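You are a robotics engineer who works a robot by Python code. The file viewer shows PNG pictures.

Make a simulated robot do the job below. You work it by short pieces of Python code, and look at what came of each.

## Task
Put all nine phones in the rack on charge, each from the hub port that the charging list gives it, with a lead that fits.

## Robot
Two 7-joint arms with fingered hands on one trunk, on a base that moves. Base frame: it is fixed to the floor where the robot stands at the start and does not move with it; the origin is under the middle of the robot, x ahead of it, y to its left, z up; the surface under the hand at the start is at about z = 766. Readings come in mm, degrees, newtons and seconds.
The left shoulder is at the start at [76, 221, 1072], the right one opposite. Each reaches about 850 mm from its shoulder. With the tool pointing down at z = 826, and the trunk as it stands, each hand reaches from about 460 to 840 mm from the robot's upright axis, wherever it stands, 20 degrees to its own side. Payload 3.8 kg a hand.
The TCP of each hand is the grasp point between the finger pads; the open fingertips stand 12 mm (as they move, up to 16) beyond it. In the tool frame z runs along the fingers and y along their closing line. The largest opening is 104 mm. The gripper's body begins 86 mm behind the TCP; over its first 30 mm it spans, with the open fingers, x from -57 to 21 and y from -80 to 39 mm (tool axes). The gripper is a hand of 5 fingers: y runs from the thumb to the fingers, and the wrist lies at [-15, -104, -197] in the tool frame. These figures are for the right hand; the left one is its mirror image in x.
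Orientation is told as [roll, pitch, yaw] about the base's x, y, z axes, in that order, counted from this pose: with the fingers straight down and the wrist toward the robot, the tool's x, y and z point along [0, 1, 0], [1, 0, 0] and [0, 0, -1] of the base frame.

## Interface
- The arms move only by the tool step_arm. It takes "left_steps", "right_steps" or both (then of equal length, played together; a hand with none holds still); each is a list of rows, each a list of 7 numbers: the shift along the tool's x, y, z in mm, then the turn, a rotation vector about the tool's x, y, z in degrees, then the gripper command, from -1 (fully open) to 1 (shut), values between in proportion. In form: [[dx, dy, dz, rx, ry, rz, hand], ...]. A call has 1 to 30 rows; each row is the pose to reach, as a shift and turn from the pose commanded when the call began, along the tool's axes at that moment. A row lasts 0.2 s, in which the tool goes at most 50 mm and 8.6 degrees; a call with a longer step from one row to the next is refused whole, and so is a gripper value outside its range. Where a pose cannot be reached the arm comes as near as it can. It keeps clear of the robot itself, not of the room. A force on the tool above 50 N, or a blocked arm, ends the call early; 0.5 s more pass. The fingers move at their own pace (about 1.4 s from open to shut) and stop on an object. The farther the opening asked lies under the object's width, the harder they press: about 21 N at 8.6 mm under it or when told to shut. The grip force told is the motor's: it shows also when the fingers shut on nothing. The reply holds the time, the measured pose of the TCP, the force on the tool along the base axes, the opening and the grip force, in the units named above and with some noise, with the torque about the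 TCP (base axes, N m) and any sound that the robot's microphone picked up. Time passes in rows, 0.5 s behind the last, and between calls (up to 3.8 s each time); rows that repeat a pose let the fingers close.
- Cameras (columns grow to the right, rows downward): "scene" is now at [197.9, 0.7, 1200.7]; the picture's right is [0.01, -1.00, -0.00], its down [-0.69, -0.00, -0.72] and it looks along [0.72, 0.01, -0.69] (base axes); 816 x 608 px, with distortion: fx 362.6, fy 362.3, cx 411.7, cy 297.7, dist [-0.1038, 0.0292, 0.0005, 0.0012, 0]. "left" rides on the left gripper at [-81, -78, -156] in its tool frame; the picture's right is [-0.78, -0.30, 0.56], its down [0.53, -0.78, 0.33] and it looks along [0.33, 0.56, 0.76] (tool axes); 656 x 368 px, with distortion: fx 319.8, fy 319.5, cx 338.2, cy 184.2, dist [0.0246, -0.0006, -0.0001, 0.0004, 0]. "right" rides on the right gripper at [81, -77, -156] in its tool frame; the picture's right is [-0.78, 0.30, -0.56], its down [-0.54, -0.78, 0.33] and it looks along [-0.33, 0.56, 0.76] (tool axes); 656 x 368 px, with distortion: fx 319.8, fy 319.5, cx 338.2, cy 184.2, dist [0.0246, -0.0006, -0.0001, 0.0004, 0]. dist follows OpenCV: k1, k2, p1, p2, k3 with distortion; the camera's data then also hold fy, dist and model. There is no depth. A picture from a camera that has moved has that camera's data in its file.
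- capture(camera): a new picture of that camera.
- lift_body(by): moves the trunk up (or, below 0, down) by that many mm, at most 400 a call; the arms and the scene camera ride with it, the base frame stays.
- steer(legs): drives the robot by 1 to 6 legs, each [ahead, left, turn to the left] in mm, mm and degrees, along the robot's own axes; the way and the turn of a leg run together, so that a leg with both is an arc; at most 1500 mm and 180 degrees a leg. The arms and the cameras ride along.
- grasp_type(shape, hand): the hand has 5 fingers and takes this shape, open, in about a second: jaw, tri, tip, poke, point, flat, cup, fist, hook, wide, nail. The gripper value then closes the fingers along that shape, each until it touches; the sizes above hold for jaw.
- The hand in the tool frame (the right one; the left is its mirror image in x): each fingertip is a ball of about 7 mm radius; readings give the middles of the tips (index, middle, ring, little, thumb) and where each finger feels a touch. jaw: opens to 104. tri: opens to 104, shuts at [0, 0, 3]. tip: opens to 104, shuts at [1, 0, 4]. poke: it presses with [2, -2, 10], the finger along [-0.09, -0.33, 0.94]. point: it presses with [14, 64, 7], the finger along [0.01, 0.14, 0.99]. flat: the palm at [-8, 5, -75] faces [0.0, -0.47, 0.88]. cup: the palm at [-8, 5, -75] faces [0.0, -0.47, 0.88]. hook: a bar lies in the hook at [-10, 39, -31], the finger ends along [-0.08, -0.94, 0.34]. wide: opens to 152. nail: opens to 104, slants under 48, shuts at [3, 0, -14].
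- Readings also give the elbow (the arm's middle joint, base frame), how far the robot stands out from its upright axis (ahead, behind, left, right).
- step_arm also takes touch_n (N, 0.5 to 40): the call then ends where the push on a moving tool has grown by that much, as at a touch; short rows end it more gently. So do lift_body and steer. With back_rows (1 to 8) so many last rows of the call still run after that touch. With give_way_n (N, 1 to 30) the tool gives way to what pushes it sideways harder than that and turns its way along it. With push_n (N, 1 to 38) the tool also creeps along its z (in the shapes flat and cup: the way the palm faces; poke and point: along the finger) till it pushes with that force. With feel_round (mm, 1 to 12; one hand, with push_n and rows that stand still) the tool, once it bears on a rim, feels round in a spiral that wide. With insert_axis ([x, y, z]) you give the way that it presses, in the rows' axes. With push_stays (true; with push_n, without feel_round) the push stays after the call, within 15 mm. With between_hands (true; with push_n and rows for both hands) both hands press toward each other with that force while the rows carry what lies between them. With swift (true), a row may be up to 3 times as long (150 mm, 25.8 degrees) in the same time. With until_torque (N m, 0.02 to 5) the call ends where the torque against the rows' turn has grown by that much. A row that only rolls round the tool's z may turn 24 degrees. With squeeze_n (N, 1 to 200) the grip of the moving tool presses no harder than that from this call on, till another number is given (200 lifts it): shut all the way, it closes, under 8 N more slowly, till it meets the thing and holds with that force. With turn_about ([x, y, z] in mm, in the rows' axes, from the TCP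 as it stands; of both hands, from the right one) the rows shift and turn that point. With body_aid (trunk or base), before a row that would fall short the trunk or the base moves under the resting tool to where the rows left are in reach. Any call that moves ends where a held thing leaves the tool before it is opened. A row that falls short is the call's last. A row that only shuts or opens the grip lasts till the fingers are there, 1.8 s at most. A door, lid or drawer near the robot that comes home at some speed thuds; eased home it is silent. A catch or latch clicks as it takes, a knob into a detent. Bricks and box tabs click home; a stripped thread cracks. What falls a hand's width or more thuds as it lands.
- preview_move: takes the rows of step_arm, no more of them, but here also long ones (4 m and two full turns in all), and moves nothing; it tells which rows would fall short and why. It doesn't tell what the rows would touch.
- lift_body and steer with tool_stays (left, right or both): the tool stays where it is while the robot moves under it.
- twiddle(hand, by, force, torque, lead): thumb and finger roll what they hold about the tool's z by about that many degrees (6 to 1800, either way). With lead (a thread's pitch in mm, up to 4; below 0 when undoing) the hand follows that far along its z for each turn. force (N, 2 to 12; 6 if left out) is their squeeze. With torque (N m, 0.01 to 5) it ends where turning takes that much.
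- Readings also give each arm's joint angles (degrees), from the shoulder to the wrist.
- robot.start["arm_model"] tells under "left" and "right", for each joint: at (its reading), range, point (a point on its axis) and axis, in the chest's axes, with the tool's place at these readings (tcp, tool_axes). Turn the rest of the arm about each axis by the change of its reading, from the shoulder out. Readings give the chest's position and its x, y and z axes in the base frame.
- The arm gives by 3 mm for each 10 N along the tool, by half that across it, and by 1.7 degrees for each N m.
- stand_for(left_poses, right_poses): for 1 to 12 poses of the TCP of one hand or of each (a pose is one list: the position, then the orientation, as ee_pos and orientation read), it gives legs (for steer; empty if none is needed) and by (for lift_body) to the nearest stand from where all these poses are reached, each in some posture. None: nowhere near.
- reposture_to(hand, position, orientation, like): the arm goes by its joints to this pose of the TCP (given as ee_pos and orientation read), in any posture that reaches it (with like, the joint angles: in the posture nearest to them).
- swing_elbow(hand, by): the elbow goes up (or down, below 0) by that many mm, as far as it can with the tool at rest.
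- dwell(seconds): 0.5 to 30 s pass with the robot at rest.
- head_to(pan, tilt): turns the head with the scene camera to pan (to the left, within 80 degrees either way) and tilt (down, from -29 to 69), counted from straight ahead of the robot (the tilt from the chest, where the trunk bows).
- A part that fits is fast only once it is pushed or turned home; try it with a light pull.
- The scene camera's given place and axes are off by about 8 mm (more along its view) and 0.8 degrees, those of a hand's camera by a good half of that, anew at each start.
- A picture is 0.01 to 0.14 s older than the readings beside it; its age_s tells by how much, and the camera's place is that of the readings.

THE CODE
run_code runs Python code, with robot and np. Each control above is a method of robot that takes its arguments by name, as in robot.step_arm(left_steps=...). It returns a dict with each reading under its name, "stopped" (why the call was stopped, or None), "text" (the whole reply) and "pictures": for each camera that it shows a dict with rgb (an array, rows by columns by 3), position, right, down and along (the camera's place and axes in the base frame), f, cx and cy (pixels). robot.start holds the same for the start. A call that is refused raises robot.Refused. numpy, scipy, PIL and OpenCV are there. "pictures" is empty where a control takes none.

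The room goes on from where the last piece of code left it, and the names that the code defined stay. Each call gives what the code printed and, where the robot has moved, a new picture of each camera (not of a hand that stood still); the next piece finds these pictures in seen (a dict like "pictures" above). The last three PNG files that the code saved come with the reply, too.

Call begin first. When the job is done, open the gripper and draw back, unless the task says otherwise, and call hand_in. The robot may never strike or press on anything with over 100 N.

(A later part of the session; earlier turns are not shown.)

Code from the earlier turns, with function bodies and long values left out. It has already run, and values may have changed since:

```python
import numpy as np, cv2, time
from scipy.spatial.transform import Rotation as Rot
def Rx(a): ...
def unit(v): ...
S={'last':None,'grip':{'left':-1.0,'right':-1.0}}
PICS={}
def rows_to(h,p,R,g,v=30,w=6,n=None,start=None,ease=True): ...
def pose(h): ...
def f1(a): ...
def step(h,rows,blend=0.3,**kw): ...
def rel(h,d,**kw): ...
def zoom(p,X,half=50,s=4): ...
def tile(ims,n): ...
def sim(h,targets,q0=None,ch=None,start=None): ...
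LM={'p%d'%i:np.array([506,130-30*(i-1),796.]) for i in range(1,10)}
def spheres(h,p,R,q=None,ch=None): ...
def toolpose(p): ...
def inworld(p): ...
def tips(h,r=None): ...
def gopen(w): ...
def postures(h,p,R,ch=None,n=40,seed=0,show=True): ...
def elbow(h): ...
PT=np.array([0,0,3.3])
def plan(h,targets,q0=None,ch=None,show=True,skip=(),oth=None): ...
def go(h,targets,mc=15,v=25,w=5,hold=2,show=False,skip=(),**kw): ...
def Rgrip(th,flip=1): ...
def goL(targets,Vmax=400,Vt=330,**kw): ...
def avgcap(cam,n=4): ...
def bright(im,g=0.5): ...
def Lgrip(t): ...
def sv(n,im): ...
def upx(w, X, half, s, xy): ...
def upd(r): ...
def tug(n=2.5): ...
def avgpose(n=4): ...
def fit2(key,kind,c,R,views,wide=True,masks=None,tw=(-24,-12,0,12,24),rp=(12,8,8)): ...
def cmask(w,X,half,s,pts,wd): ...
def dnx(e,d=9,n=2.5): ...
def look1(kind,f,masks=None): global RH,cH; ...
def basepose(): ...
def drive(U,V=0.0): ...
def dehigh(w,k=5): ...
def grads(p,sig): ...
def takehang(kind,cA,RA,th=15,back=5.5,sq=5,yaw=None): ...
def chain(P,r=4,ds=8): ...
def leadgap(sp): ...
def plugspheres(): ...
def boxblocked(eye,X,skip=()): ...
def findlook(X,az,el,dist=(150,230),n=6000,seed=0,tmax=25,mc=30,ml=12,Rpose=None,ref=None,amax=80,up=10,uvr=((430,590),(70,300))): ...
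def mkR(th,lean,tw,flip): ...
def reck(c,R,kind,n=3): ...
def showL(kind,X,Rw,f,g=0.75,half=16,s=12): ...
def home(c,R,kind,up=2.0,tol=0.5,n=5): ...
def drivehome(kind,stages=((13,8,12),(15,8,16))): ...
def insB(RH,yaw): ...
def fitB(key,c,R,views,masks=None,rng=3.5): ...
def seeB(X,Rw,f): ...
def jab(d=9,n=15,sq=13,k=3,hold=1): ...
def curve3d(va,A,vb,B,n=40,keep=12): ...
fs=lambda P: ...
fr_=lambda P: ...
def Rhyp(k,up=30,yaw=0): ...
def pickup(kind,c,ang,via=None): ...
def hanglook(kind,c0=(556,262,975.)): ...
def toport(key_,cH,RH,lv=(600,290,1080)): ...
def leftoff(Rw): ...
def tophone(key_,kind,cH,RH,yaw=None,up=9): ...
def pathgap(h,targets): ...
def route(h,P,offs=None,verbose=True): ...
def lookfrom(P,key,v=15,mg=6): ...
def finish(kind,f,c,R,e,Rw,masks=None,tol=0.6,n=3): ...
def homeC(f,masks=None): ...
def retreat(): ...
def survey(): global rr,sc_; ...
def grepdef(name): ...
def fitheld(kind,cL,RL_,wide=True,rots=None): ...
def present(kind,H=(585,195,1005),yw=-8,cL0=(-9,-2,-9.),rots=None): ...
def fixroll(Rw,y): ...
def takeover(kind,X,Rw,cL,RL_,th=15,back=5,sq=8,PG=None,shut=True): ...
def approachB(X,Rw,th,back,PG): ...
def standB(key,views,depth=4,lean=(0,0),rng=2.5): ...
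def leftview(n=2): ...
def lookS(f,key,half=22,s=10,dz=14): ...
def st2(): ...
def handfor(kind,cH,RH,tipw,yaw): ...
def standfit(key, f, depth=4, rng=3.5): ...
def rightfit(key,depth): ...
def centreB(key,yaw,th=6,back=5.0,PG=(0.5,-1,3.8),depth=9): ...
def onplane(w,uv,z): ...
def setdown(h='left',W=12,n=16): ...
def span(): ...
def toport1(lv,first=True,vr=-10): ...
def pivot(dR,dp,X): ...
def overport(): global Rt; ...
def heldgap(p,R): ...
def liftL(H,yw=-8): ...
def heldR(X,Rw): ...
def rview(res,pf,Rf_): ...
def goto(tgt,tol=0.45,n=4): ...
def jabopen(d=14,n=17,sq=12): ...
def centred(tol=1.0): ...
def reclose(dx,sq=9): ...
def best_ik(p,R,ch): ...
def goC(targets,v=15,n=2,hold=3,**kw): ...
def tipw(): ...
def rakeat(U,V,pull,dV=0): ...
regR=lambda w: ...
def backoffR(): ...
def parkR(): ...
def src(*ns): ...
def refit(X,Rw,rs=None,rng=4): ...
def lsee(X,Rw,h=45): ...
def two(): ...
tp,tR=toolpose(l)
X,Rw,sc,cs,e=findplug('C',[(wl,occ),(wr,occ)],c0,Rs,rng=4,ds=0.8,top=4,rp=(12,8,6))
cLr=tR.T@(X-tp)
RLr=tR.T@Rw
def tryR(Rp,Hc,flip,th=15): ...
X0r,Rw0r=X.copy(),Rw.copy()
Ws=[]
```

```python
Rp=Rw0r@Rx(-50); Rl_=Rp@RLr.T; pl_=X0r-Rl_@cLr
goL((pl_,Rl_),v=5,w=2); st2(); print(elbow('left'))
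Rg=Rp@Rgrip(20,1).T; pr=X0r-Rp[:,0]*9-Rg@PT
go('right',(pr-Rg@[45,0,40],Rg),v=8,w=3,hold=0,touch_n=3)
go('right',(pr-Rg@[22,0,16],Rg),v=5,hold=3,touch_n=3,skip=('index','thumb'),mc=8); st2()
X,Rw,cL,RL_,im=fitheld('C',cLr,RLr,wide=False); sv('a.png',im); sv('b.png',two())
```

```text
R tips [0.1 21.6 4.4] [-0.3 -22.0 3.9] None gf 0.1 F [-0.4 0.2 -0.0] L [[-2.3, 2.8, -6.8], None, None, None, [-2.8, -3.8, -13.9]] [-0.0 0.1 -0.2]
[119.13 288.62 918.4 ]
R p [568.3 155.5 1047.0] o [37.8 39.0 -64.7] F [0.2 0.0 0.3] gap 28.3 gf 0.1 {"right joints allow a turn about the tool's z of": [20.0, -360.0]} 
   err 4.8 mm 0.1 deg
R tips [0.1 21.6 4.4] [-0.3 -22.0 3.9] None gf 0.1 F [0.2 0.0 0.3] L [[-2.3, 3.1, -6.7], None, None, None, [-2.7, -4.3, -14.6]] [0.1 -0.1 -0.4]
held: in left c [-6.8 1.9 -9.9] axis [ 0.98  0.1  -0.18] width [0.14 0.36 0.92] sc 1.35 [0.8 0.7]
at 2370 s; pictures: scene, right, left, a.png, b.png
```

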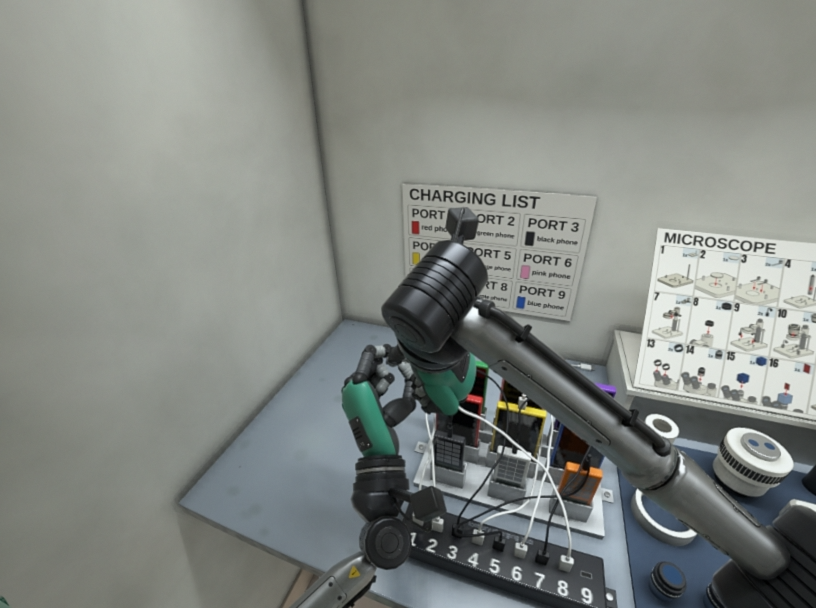

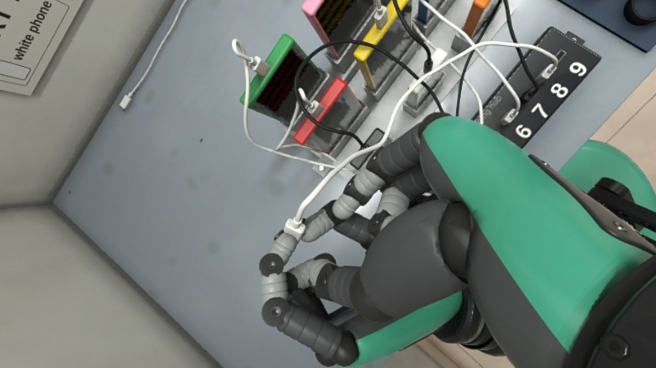

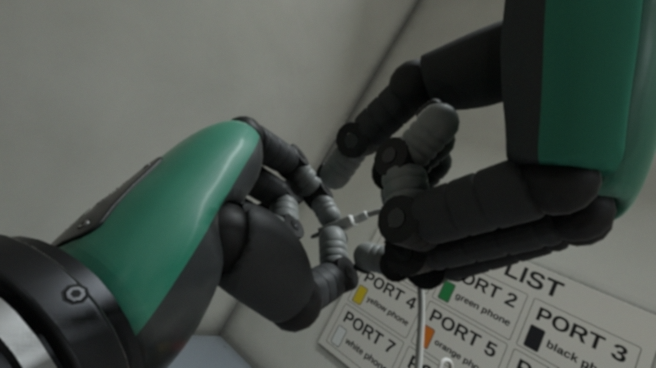

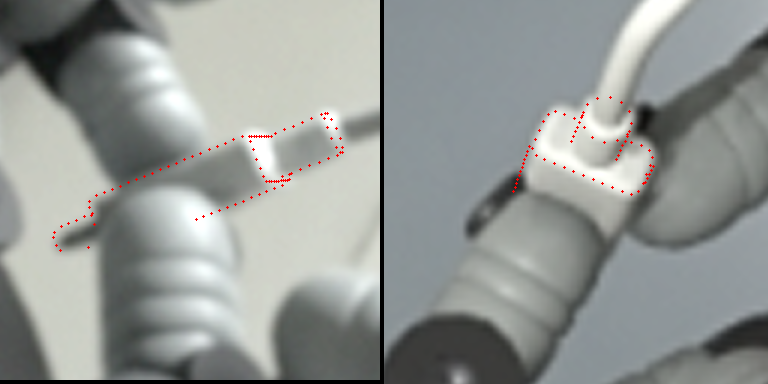

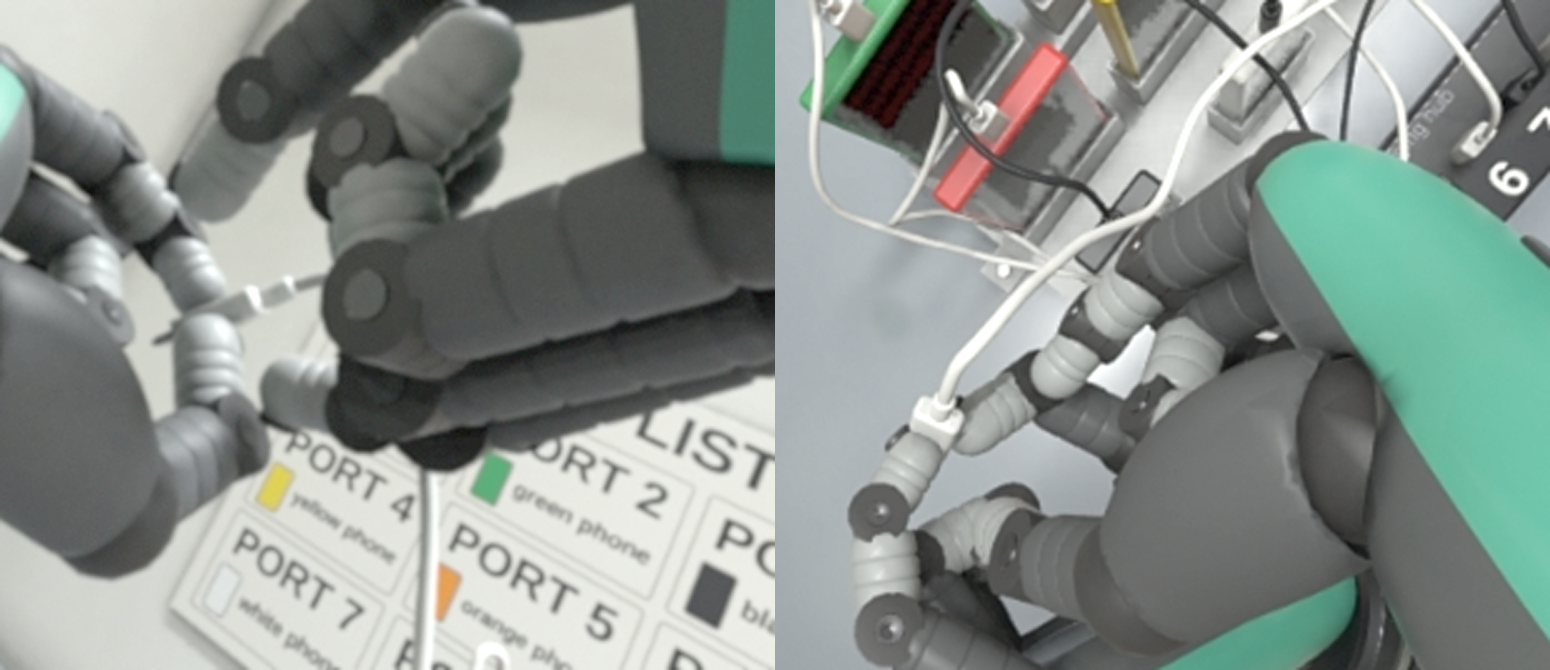

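```python
X,Rw,cH,RH,im=takeover('C',X,Rw,cL,RL_,20,9.5,8,shut=False); st2()
print(f1(cH),RH)
sv('a.png',im); sv('b.png',two())
```

```text
held: in left c [-7.1 1.5 -10.0] axis [ 0.98  0.09 -0.17] width [0.12 0.36 0.92] sc 1.27 [0.6 0.6]
held: in left c [-6.3 1.3 -9.5] axis [ 0.98  0.09 -0.18] width [0.13 0.36 0.92] sc 1.28 [0.1 0.1]
off [-0.4 -0.2 3.5]
held: in left c [-6.9 2.1 -10.1] axis [ 0.98  0.11 -0.17] width [0.12 0.37 0.92] sc 1.30 [1.7 1.6]
off [0.4 -0.5 -0.2]
R tips [0.1 21.6 4.4] [-0.3 -22.0 3.9] None gf 0.0 F [-0.1 0.0 0.1] L [[-2.1, 3.0, -7.0], None, None, None, [-3.3, -4.2, -13.7]] [0.3 -0.1 -0.1]
[-2.9 -0.6 12.0] [[-0.35  0.94  0.01]
 [-0.01 -0.01  1.  ]
 [ 0.94  0.35  0.02]]
at 2374 s; pictures: scene, right, a.png, b.png
```

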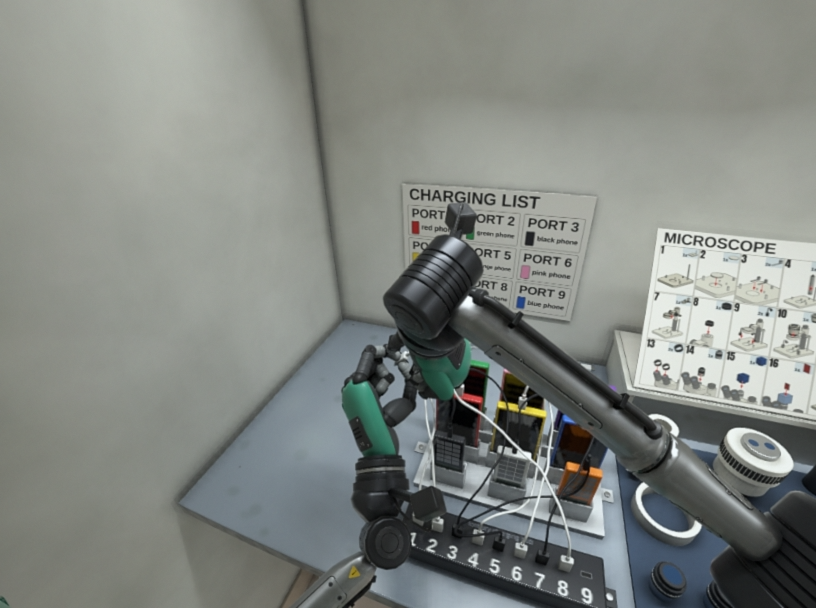

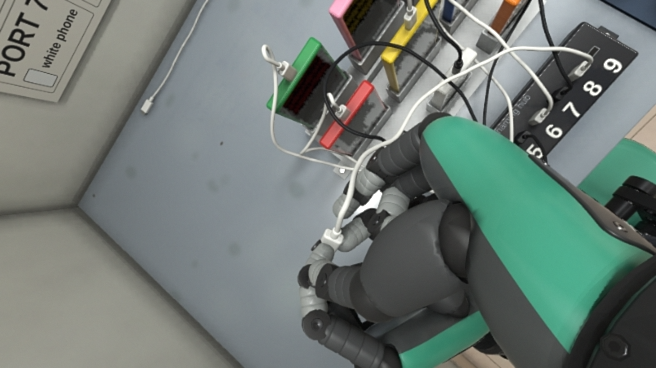

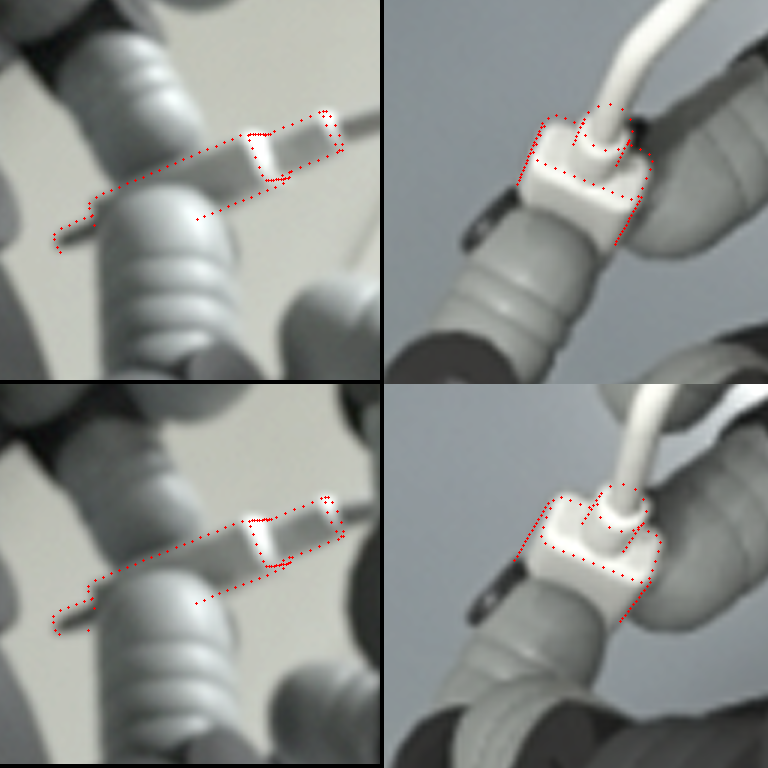

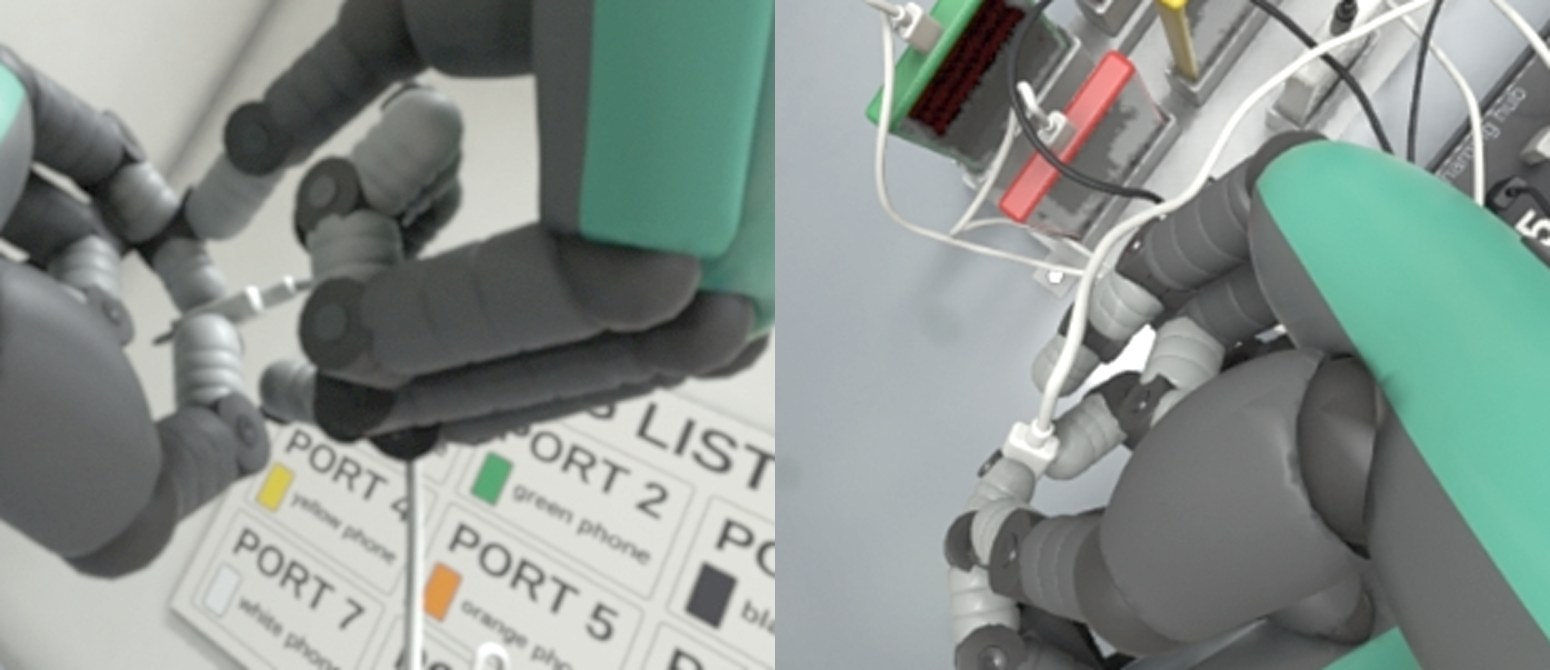

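```python
def twoz():
    l=avgcap('left',2); r=avgcap('right',2); tp,tR=toolpose(r); P=tp+tR@PT
    l['rgb']=bright(l['rgb'],0.6); r['rgb']=bright(r['rgb'],0.8)
    return tile([zoom(inworld(l),P,45,6),zoom(inworld(r),P,45,6)],2)
step('right',[[0,0,0,0,0,0,gopen(20)]]*3,squeeze_n=6); st2(); i0=twoz()
step('right',[[0,0,0,0,0,0,gopen(13)]]*3,squeeze_n=6); st2(); i1=twoz()
sv('a.png',tile([i0,i1],1))
```

```text
R tips [0.9 15.8 4.1] [-0.3 -16.7 3.1] None gf 0.0 F [-0.1 -0.1 0.1] L [[-1.4, 3.1, -7.0], None, None, None, [-2.8, -4.3, -14.1]] [0.0 0.0 -0.2]
R tips [1.0 12.6 4.5] [0.3 -14.9 3.1] [None, None, None, None, [-1.6, -16.0, 11.2]] gf 0.0 F [-0.3 -0.3 0.3] L [[-2.3, 3.3, -6.8], None, None, None, [-2.9, -4.2, -14.2]] [0.1 0.3 -0.1]
at 2377 s; pictures: scene, right, a.png
```

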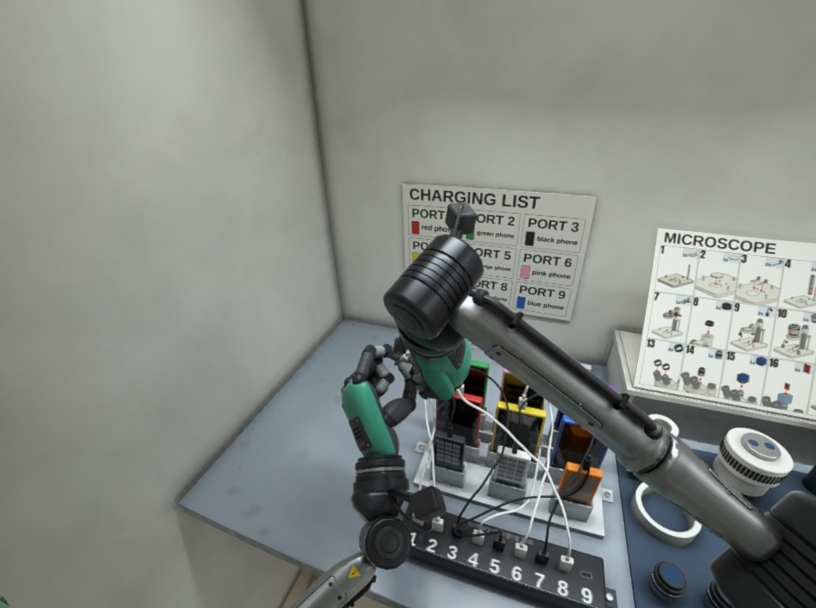

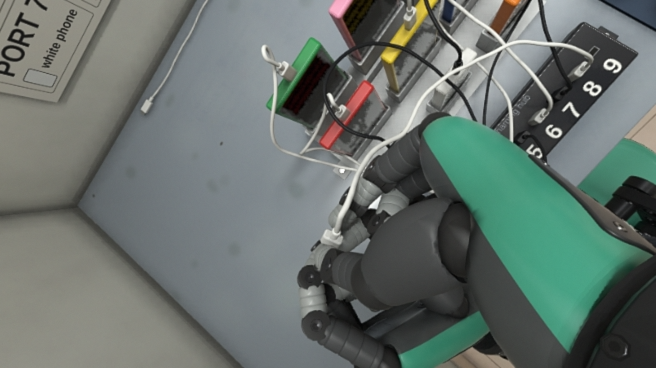

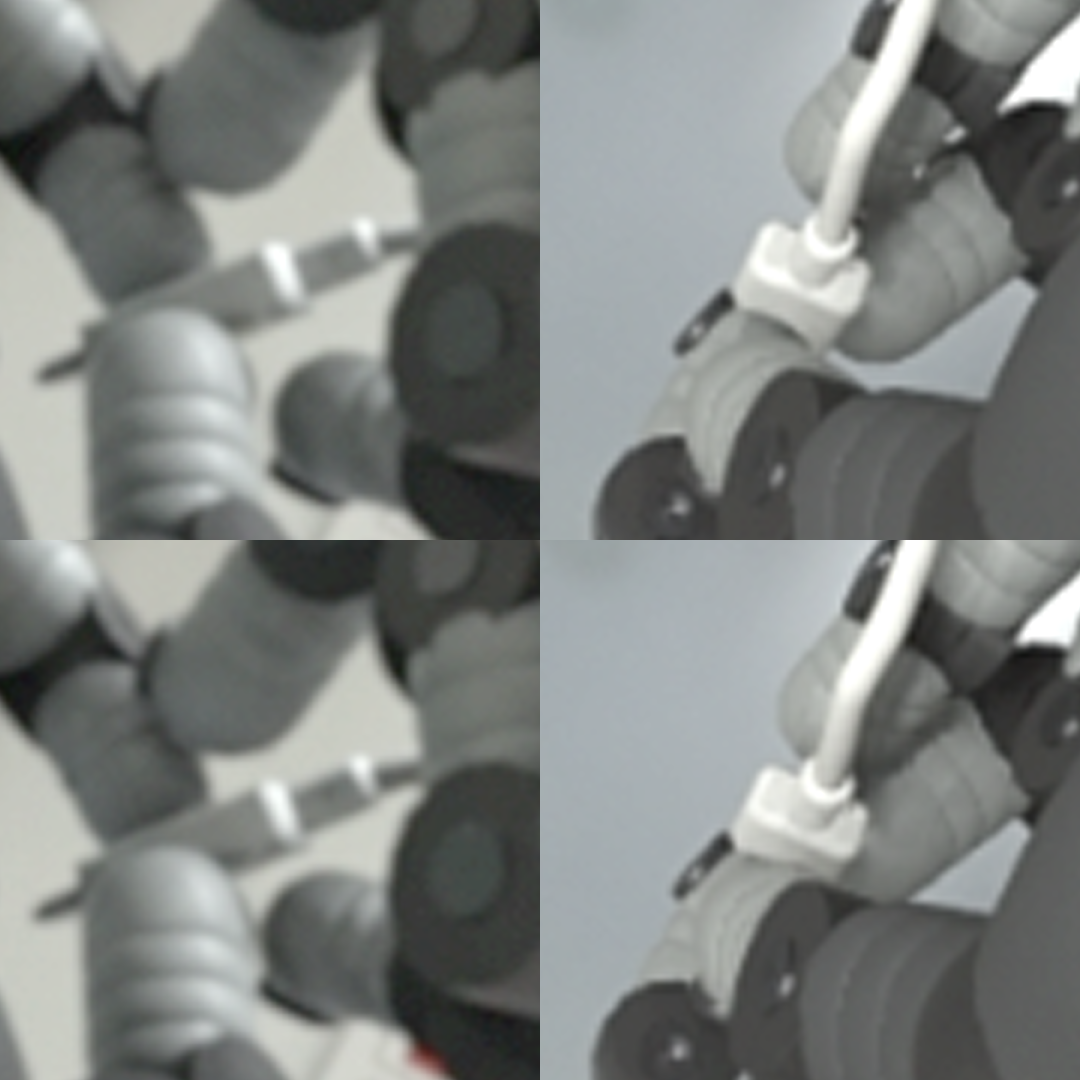

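```python
rel('right',-Rw[:,0]*1.8,v=2,q=True,hold=2)
step('right',[[0,0,0,0,0,0,gopen(9)]]*3,squeeze_n=6); st2(); i0=twoz()
sv('a.png',i0)
```

```text
R tips [1.2 9.6 2.9] [-0.2 -7.6 1.3] [[1.4, 5.0, 3.7], None, None, None, [-0.5, -6.1, 6.8]] gf 5.5 F [-0.2 -0.9 0.1] L [[-6.4, 3.5, -7.6], None, None, None, [-3.0, -3.2, -14.0]] [0.1 0.7 0.1]
at 2380 s; pictures: scene, a.png
```

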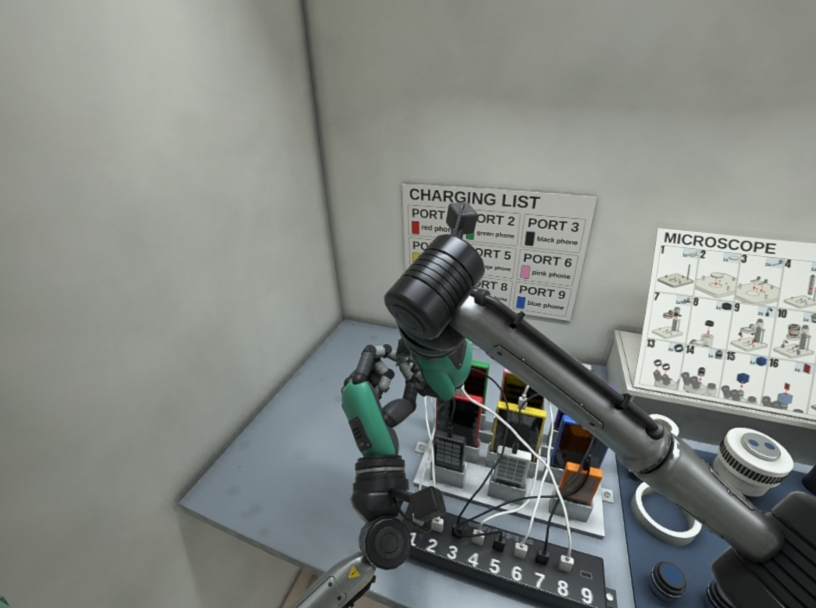

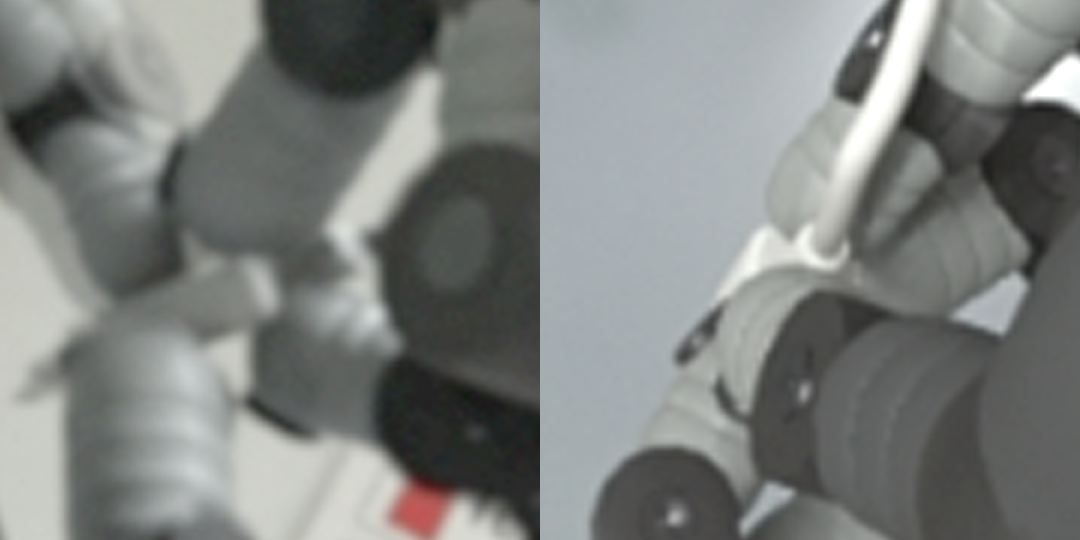

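```python
upd(robot.dwell(seconds=0.5)); st2(); print(tips('left'),S['last']['left_gripper_force'])
def twoz(h=40,s=8,n=3):
    l=avgcap('left',n); r=avgcap('right',n); tp,tR=toolpose(r); P=tp+tR@PT
    l['rgb']=bright(l['rgb'],0.6); r['rgb']=bright(r['rgb'],0.8)
    return tile([zoom(inworld(l),P,h,s),zoom(inworld(r),P,h,s)],2)
sv('a.png',twoz())
```

```text
R tips [1.2 7.9 2.5] [-0.2 -7.6 1.3] [[-0.5, 5.0, 4.5], None, None, None, [0.2, -4.0, 4.3]] gf 5.9 F [0.0 -1.6 0.6] L [[-0.8, 2.5, -7.8], None, None, None, [-2.8, -5.3, -13.2]] [-0.1 1.5 -0.6]
(array([ -5.3,   7.2, -13. ]), array([ -3., -10., -16.])) 12.8
at 2380 s; pictures: scene, a.png
```

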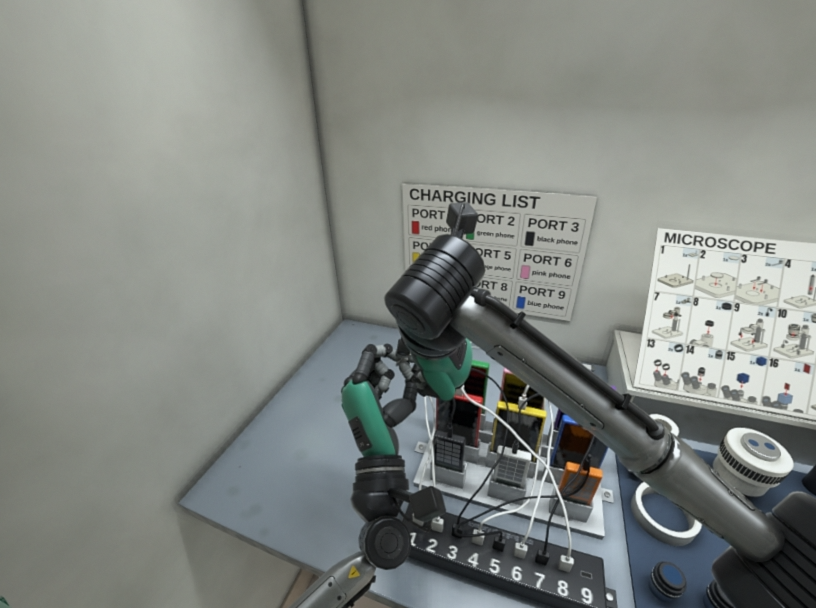

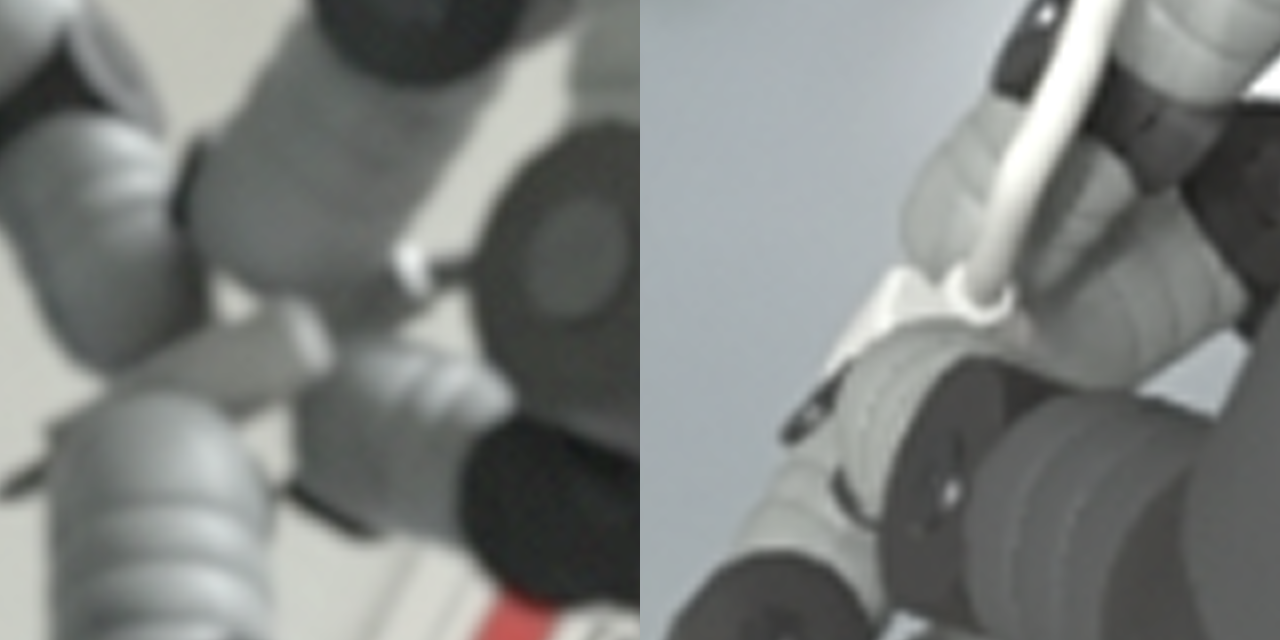

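```python
step('right',[[0,0,0,0,0,0,1]]*4,squeeze_n=8); st2(); print(tips('left'),S['last']['left_gripper_force'])
sv('a.png',twoz())
```

```text
R tips [0.5 8.9 2.5] [0.3 -8.7 2.2] [[0.6, 4.7, 4.9], None, None, None, [-0.3, -3.3, 2.8]] gf 8.2 F [-0.1 -1.6 1.0] L [[0.7, 2.8, -6.6], None, None, None, [-1.4, -4.5, -11.2]] [0.1 1.8 -1.0]
(array([ -4.7,   8.1, -11.6]), array([ -3.4,  -8.5, -16.7])) 21.2
at 2381 s; pictures: scene, right, a.png
```

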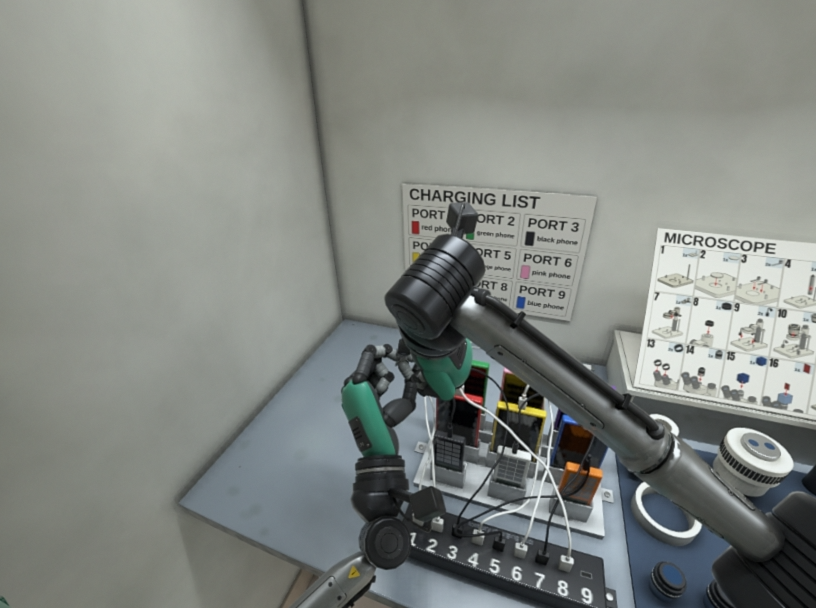

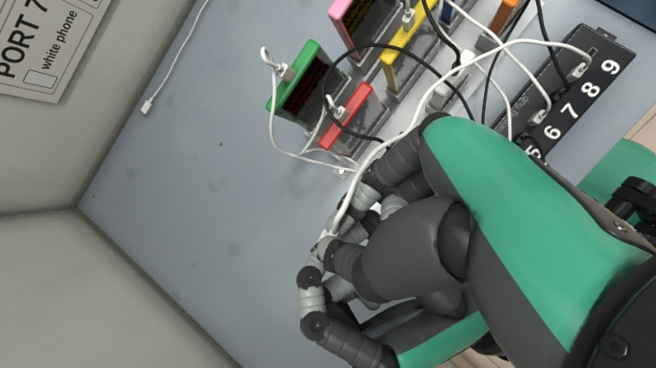

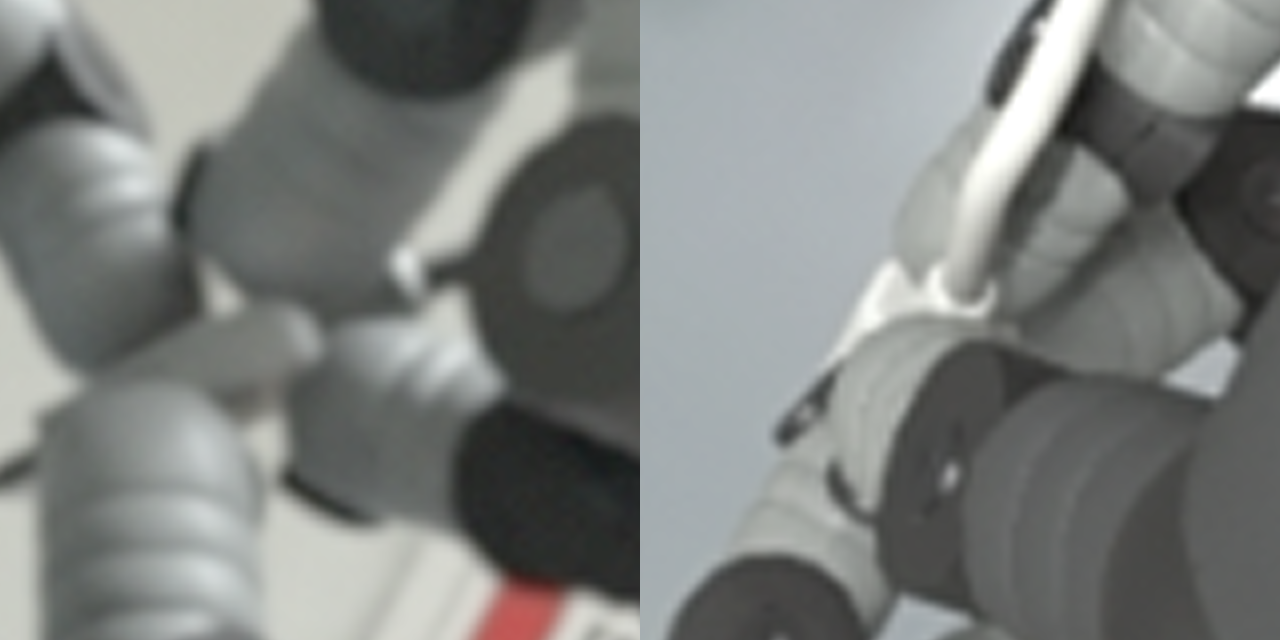

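```python
n=0
for k,p_ in PICS.items():
    t=p_.get('rd',{}).get('right_touch')
    if t: print(k,t,np.round(tips('right',p_['rd']),1).tolist(),p_['rd']['right_gripper_force'],p_['rd'].get('right_gripper_width',p_['rd'].get('right_opening')))
print([k for k in S['last'].keys()])
for nm in ['wA','wB','v1','v2','rr']:
    p_=globals().get(nm)
    if isinstance(p_,dict) and 'rd' in p_: print(nm,p_['rd'].get('right_touch'),np.round(tips('right',p_['rd']),1).tolist(),p_['rd']['right_gripper_force'])
X,Rw,cL,RL_,im=fitheld('C',cL,RL_,wide=False); tp,tR,_=avgpose(2); print(f1(tR.T@(X-tp)),tR.T@Rw); sv('a.png',im)
```

```text
t0 [None, None, None, None, [-5.1, -20.4, 11.8]] [[0.4, 16.9, 4.7], [-0.6, -18.8, 3.0]] 0.0 None
t3 [None, None, None, None, [-1.8, -21.7, -7.6]] [[3.3, 19.4, -13.8], [1.6, -19.2, -15.8]] 0.0 None
t4 [[2.4, 3.7, -8.7], None, None, None, [2.1, -8.1, -9.6]] [[3.4, 9.1, -14.1], [3.6, -13.3, -14.7]] 5.1 None
t5 [[2.1, 2.9, -9.7], None, None, None, [1.2, -8.2, -8.1]] [[3.4, 9.1, -14.1], [3.6, -13.3, -14.7]] 3.1 None
t6 [[0.3, 2.8, -9.2], None, None, None, [1.1, -8.2, -8.0]] [[4.5, 8.2, -13.0], [2.0, -13.1, -15.8]] 9.3 None
['stopped', 'text', 't', 'left_ee_pos', 'left_orientation', 'left_ft_force', 'left_mean force', 'left_wrist_torque', 'left_finger_gap', 'left_gripper_force', 'left_shape', 'left_fingertips', 'left_touch', 'left_joint angles', 'left_elbow', 'right_ee_pos', 'right_orientation', 'right_ft_force', 'right_mean force', 'right_wrist_torque', 'right_finger_gap', 'right_gripper_force', 'right_shape', 'right_fingertips', 'right_touch', 'right_joint angles', 'right_elbow', "right joints allow a turn about the tool's z of", 'trunk travel left (down, up)', 'robot x, y, heading', 'stands out', 'chest position', 'chest axes', 'head pan, tilt', 'pictures',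 'err']
wA [[2.3, 1.0, 5.4], None, None, None, [1.5, -7.6, 4.3]] [[0.9, 5.8, 4.6], [-1.1, -13.8, 2.8]] 3.3
wB [[2.3, 0.8, 4.7], None, None, None, [1.3, -7.4, 4.2]] [[0.9, 5.8, 4.6], [-1.1, -13.8, 2.8]] 3.0
v1 None [[0.5, 25.4, 3.7], [0.3, -26.3, 2.6]] 0.1
v2 None [[0.5, 25.4, 3.7], [0.3, -26.3, 2.6]] 0.0
rr None [[0.2, 15.9, 3.6], [-0.3, -17.8, 3.0]] 0.2
held: in left c [-5.9 1.0 -8.2] axis [ 0.99  0.01 -0.16] width [0.15 0.34 0.93] sc 1.28 [0.1 0.1]
[-3.1 0.9 14.7] [[-0.37  0.93  0.  ]
 [ 0.09  0.03  1.  ]
 [ 0.93  0.36 -0.09]]
at 2381 s; pictures: a.png
```

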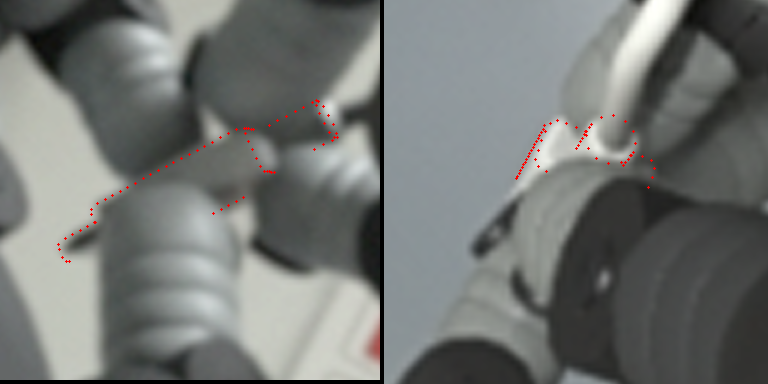

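```python
step('left',[[0,0,0,0,0,0,gopen(9)]]*3,squeeze_n=200); st2(); print(tips('left'),S['last']['left_gripper_force'],S['last']['left_finger_gap'])
sv('a.png',twoz())
```

```text
R tips [0.5 8.9 2.5] [0.2 -8.4 1.5] [[0.9, 3.7, 4.7], None, None, None, [-0.1, -2.6, 4.2]] gf 7.8 F [0.2 -1.1 0.7] L [[-9.8, 10.8, -13.2], None, None, None, [-8.9, -9.0, -8.9]] [-0.1 1.1 -1.2]
(array([ -4.3,  11.8, -11.3]), array([ -3.5, -13.8, -16.5])) 0.0 8.7
at 2383 s; pictures: scene, left, a.png
```

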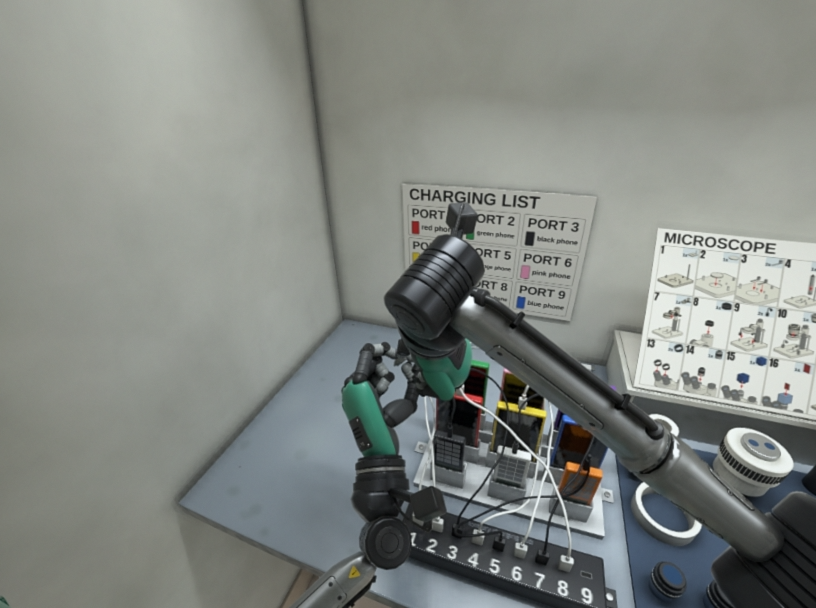

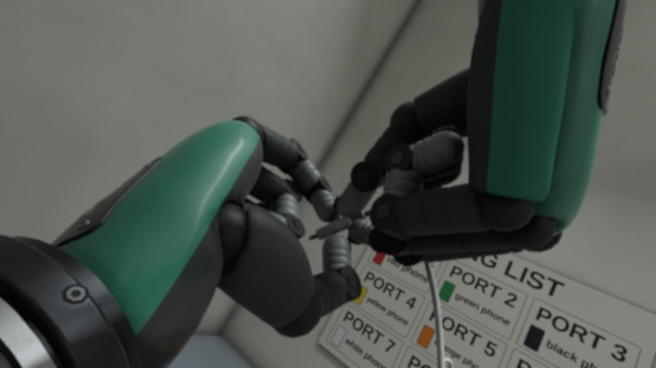

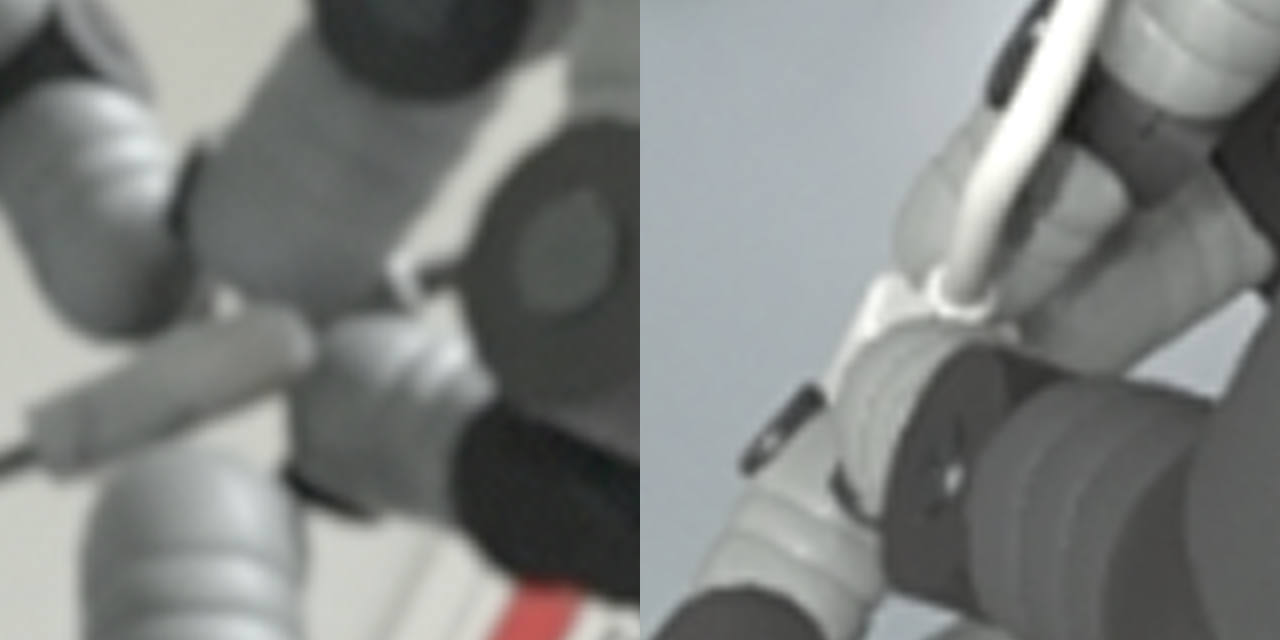

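```python
step('left',[[0,0,0,0,0,0,gopen(14)]]*2,squeeze_n=200)
rel('left',Rw[:,0]*5,v=2,q=True,hold=3); st2()
X,Rw,cL,RL_,im=fitheld('C',cL-RL_[:,0]*5,RL_,wide=False); tp,tR,_=avgpose(2); print('in right',f1(tR.T@(X-tp)),(tR.T@Rw)[:,0],(tR.T@Rw)[:,1])
print('old wedge: index axial',(np.array([-4.3,7.8,-12.1])-np.array([-7,1.5,-9.8]))@RLr,'now',(np.array([-4.3,7.8,-12.1])-cL)@RL_)
sv('a.png',tile([im,cv2.resize(twoz(),(768,384))],1))
```

```text
R tips [0.5 8.9 2.5] [0.2 -8.4 1.5] [[1.6, 2.7, 3.4], None, None, None, [-0.1, -1.6, 2.8]] gf 8.3 F [0.0 -0.3 -0.1] L None [-0.1 0.2 0.1]
held: in left c [-11.4 1.3 -8.3] axis [ 0.98  0.03 -0.18] width [0.15 0.42 0.89] sc 1.30 [0.4 0.4]
in right [-3.4 -0.0 14.3] [-0.38  0.05  0.92] [ 0.92 -0.07  0.39]
old wedge: index axial [ 3.49  0.53 -6.31] now [ 7.86  0.51 -6.73]
at 2385 s; pictures: scene, left, a.png
```

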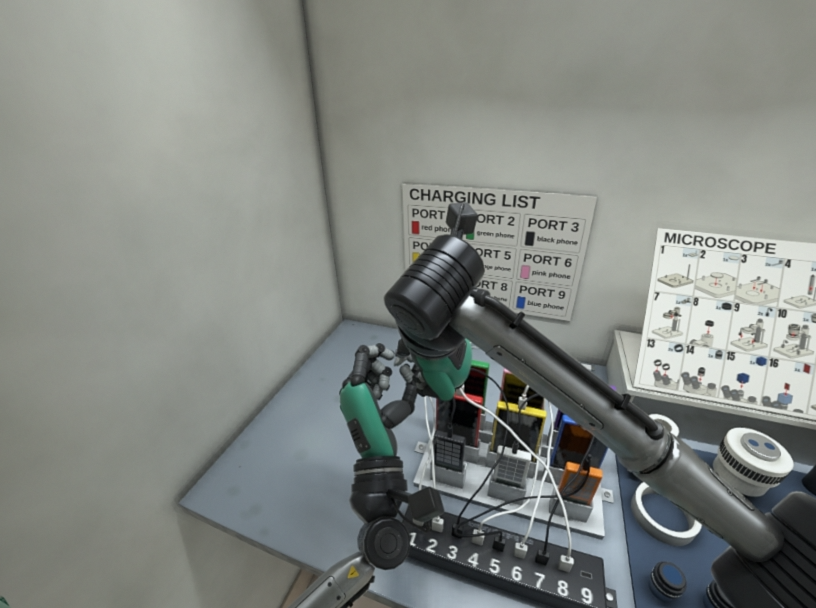

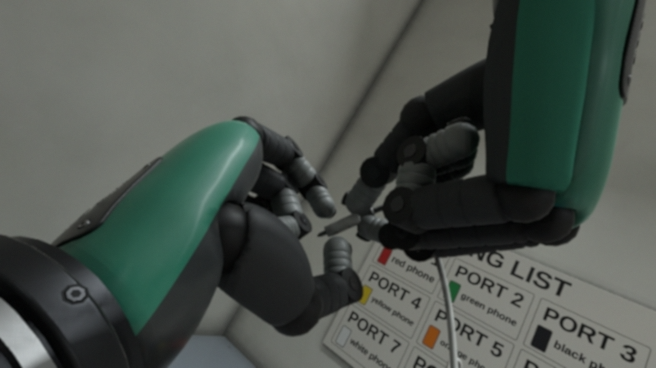

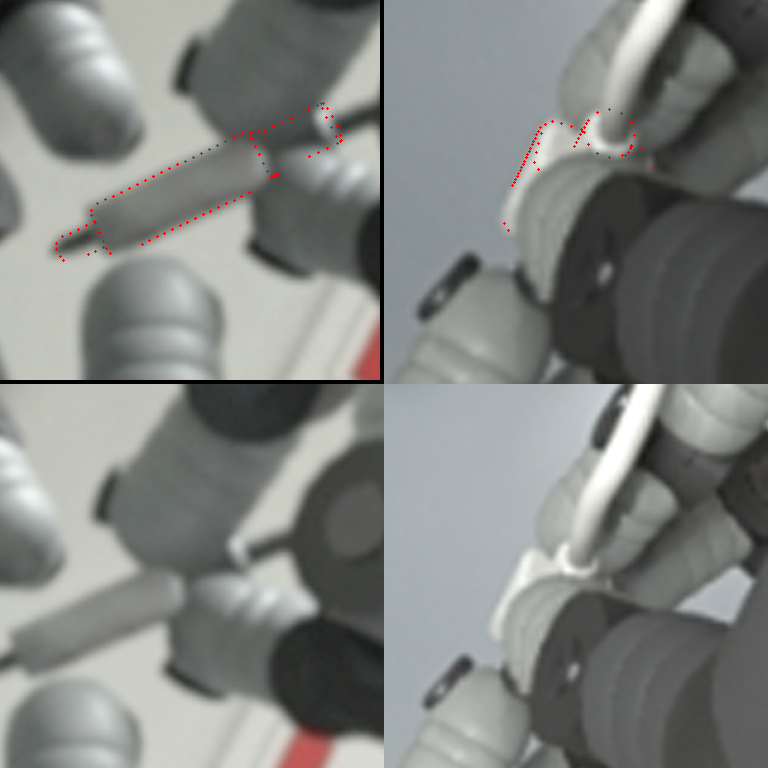

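```python
Xs,Rs_=X.copy(),Rw.copy()
cT=np.array([-8.5,-2.0,-10.0])
Rl2=Rs_@Lgrip(15).T; pl2=Xs-Rl2@cT
p0,R0_=pose('left')
print(np.degrees(Rot.from_matrix(R0_.T@Rl2).as_rotvec()))
Xo=Xs+Rs_[:,0]*38
W=[(p0+Rs_[:,0]*38,R0_)]
for f in (0.33,0.66,1.0):
    R_=R0_@Rot.from_rotvec(Rot.from_matrix(R0_.T@Rl2).as_rotvec()*f).as_matrix(); W.append((Xo-R_@(cT+[0,0,12]),R_))
W.append((pl2-Rl2[:,2]*22,Rl2)); W.append((pl2,Rl2))
plan('left',W,skip=('index','thumb')); print(pathgap('left',W)); print(S['last']['left_fingertips'])
ps=postures if 'postures' in globals() else None
for o in sim('left',W): print(np.round(o[0]),round(o[2],1),np.round(o[3]))
```

```text
[ 63.35  -2.91 -12.99]
[602.9 203.1 1003.0] q [  -2   25  -29  108 -105  -62  170] e0/0 el [130 330 930] wrist-hub:62 wrist-pl_p1:64 fore-hub:72 
[593.0 205.7 1004.6] q [-11  40 -20 122 -87 -43 168] e0/0 el [100 399 973] elbow-wallL:53 thumb-o.curl:75 wrist-hub:79 
[593.8 205.3 1004.3] q [-14  57 -11 126 -65 -25 170] e0/0 el [ 109  460 1036] elbow-wallL:-8 upper-wallL:30 fore-wallL:33 
[594.4 204.8 1003.9] q [-11  69  -6 121 -45  -1 170] e0/0 el [ 134  491 1092] elbow-wallL:-39 upper-wallL:-1 fore-wallL:2 SING
[589.9 188.9 1036.7] q [ -9  78  -6 126 -37  -7 170] e0/0 el [ 147  504 1131] elbow-wallL:-52 upper-wallL:-14 fore-wallL:-11 SING
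[598.4 170.2 1028.7] q [  9  77 -26 125 -35 -10 167] e0/0 el [ 167  501 1125] elbow-wallL:-49 upper-wallL:-11 fore-wallL:-8 
54
[[-2.5, 14.5, -12.9], [8.3, -4.2, -46.7], [24.7, -7.2, -55.9], [36.1, -8.6, -61.9], [-2.9, -14.7, -15.4]]
[  -2.   25.  -29.  108. -105.  -62.  170.] 0.1 [130. 330. 930.]
[-11.  40. -20. 122. -87. -43. 168.] 0.0 [100. 399. 972.]
[-14.  56. -11. 126. -64. -25. 169.] 0.0 [ 108.  459. 1035.]
[-11.  69.  -6. 121. -45.  -1. 170.] 0.2 [ 134.  491. 1092.]
[ -9.  78.  -6. 126. -37.  -7. 170.] 0.1 [ 147.  504. 1131.]
[  9.  77. -26. 125. -35. -10. 167.] 0.1 [ 167.  501. 1125.]
at 2385 s; pictures: none, as the robot has not moved
```

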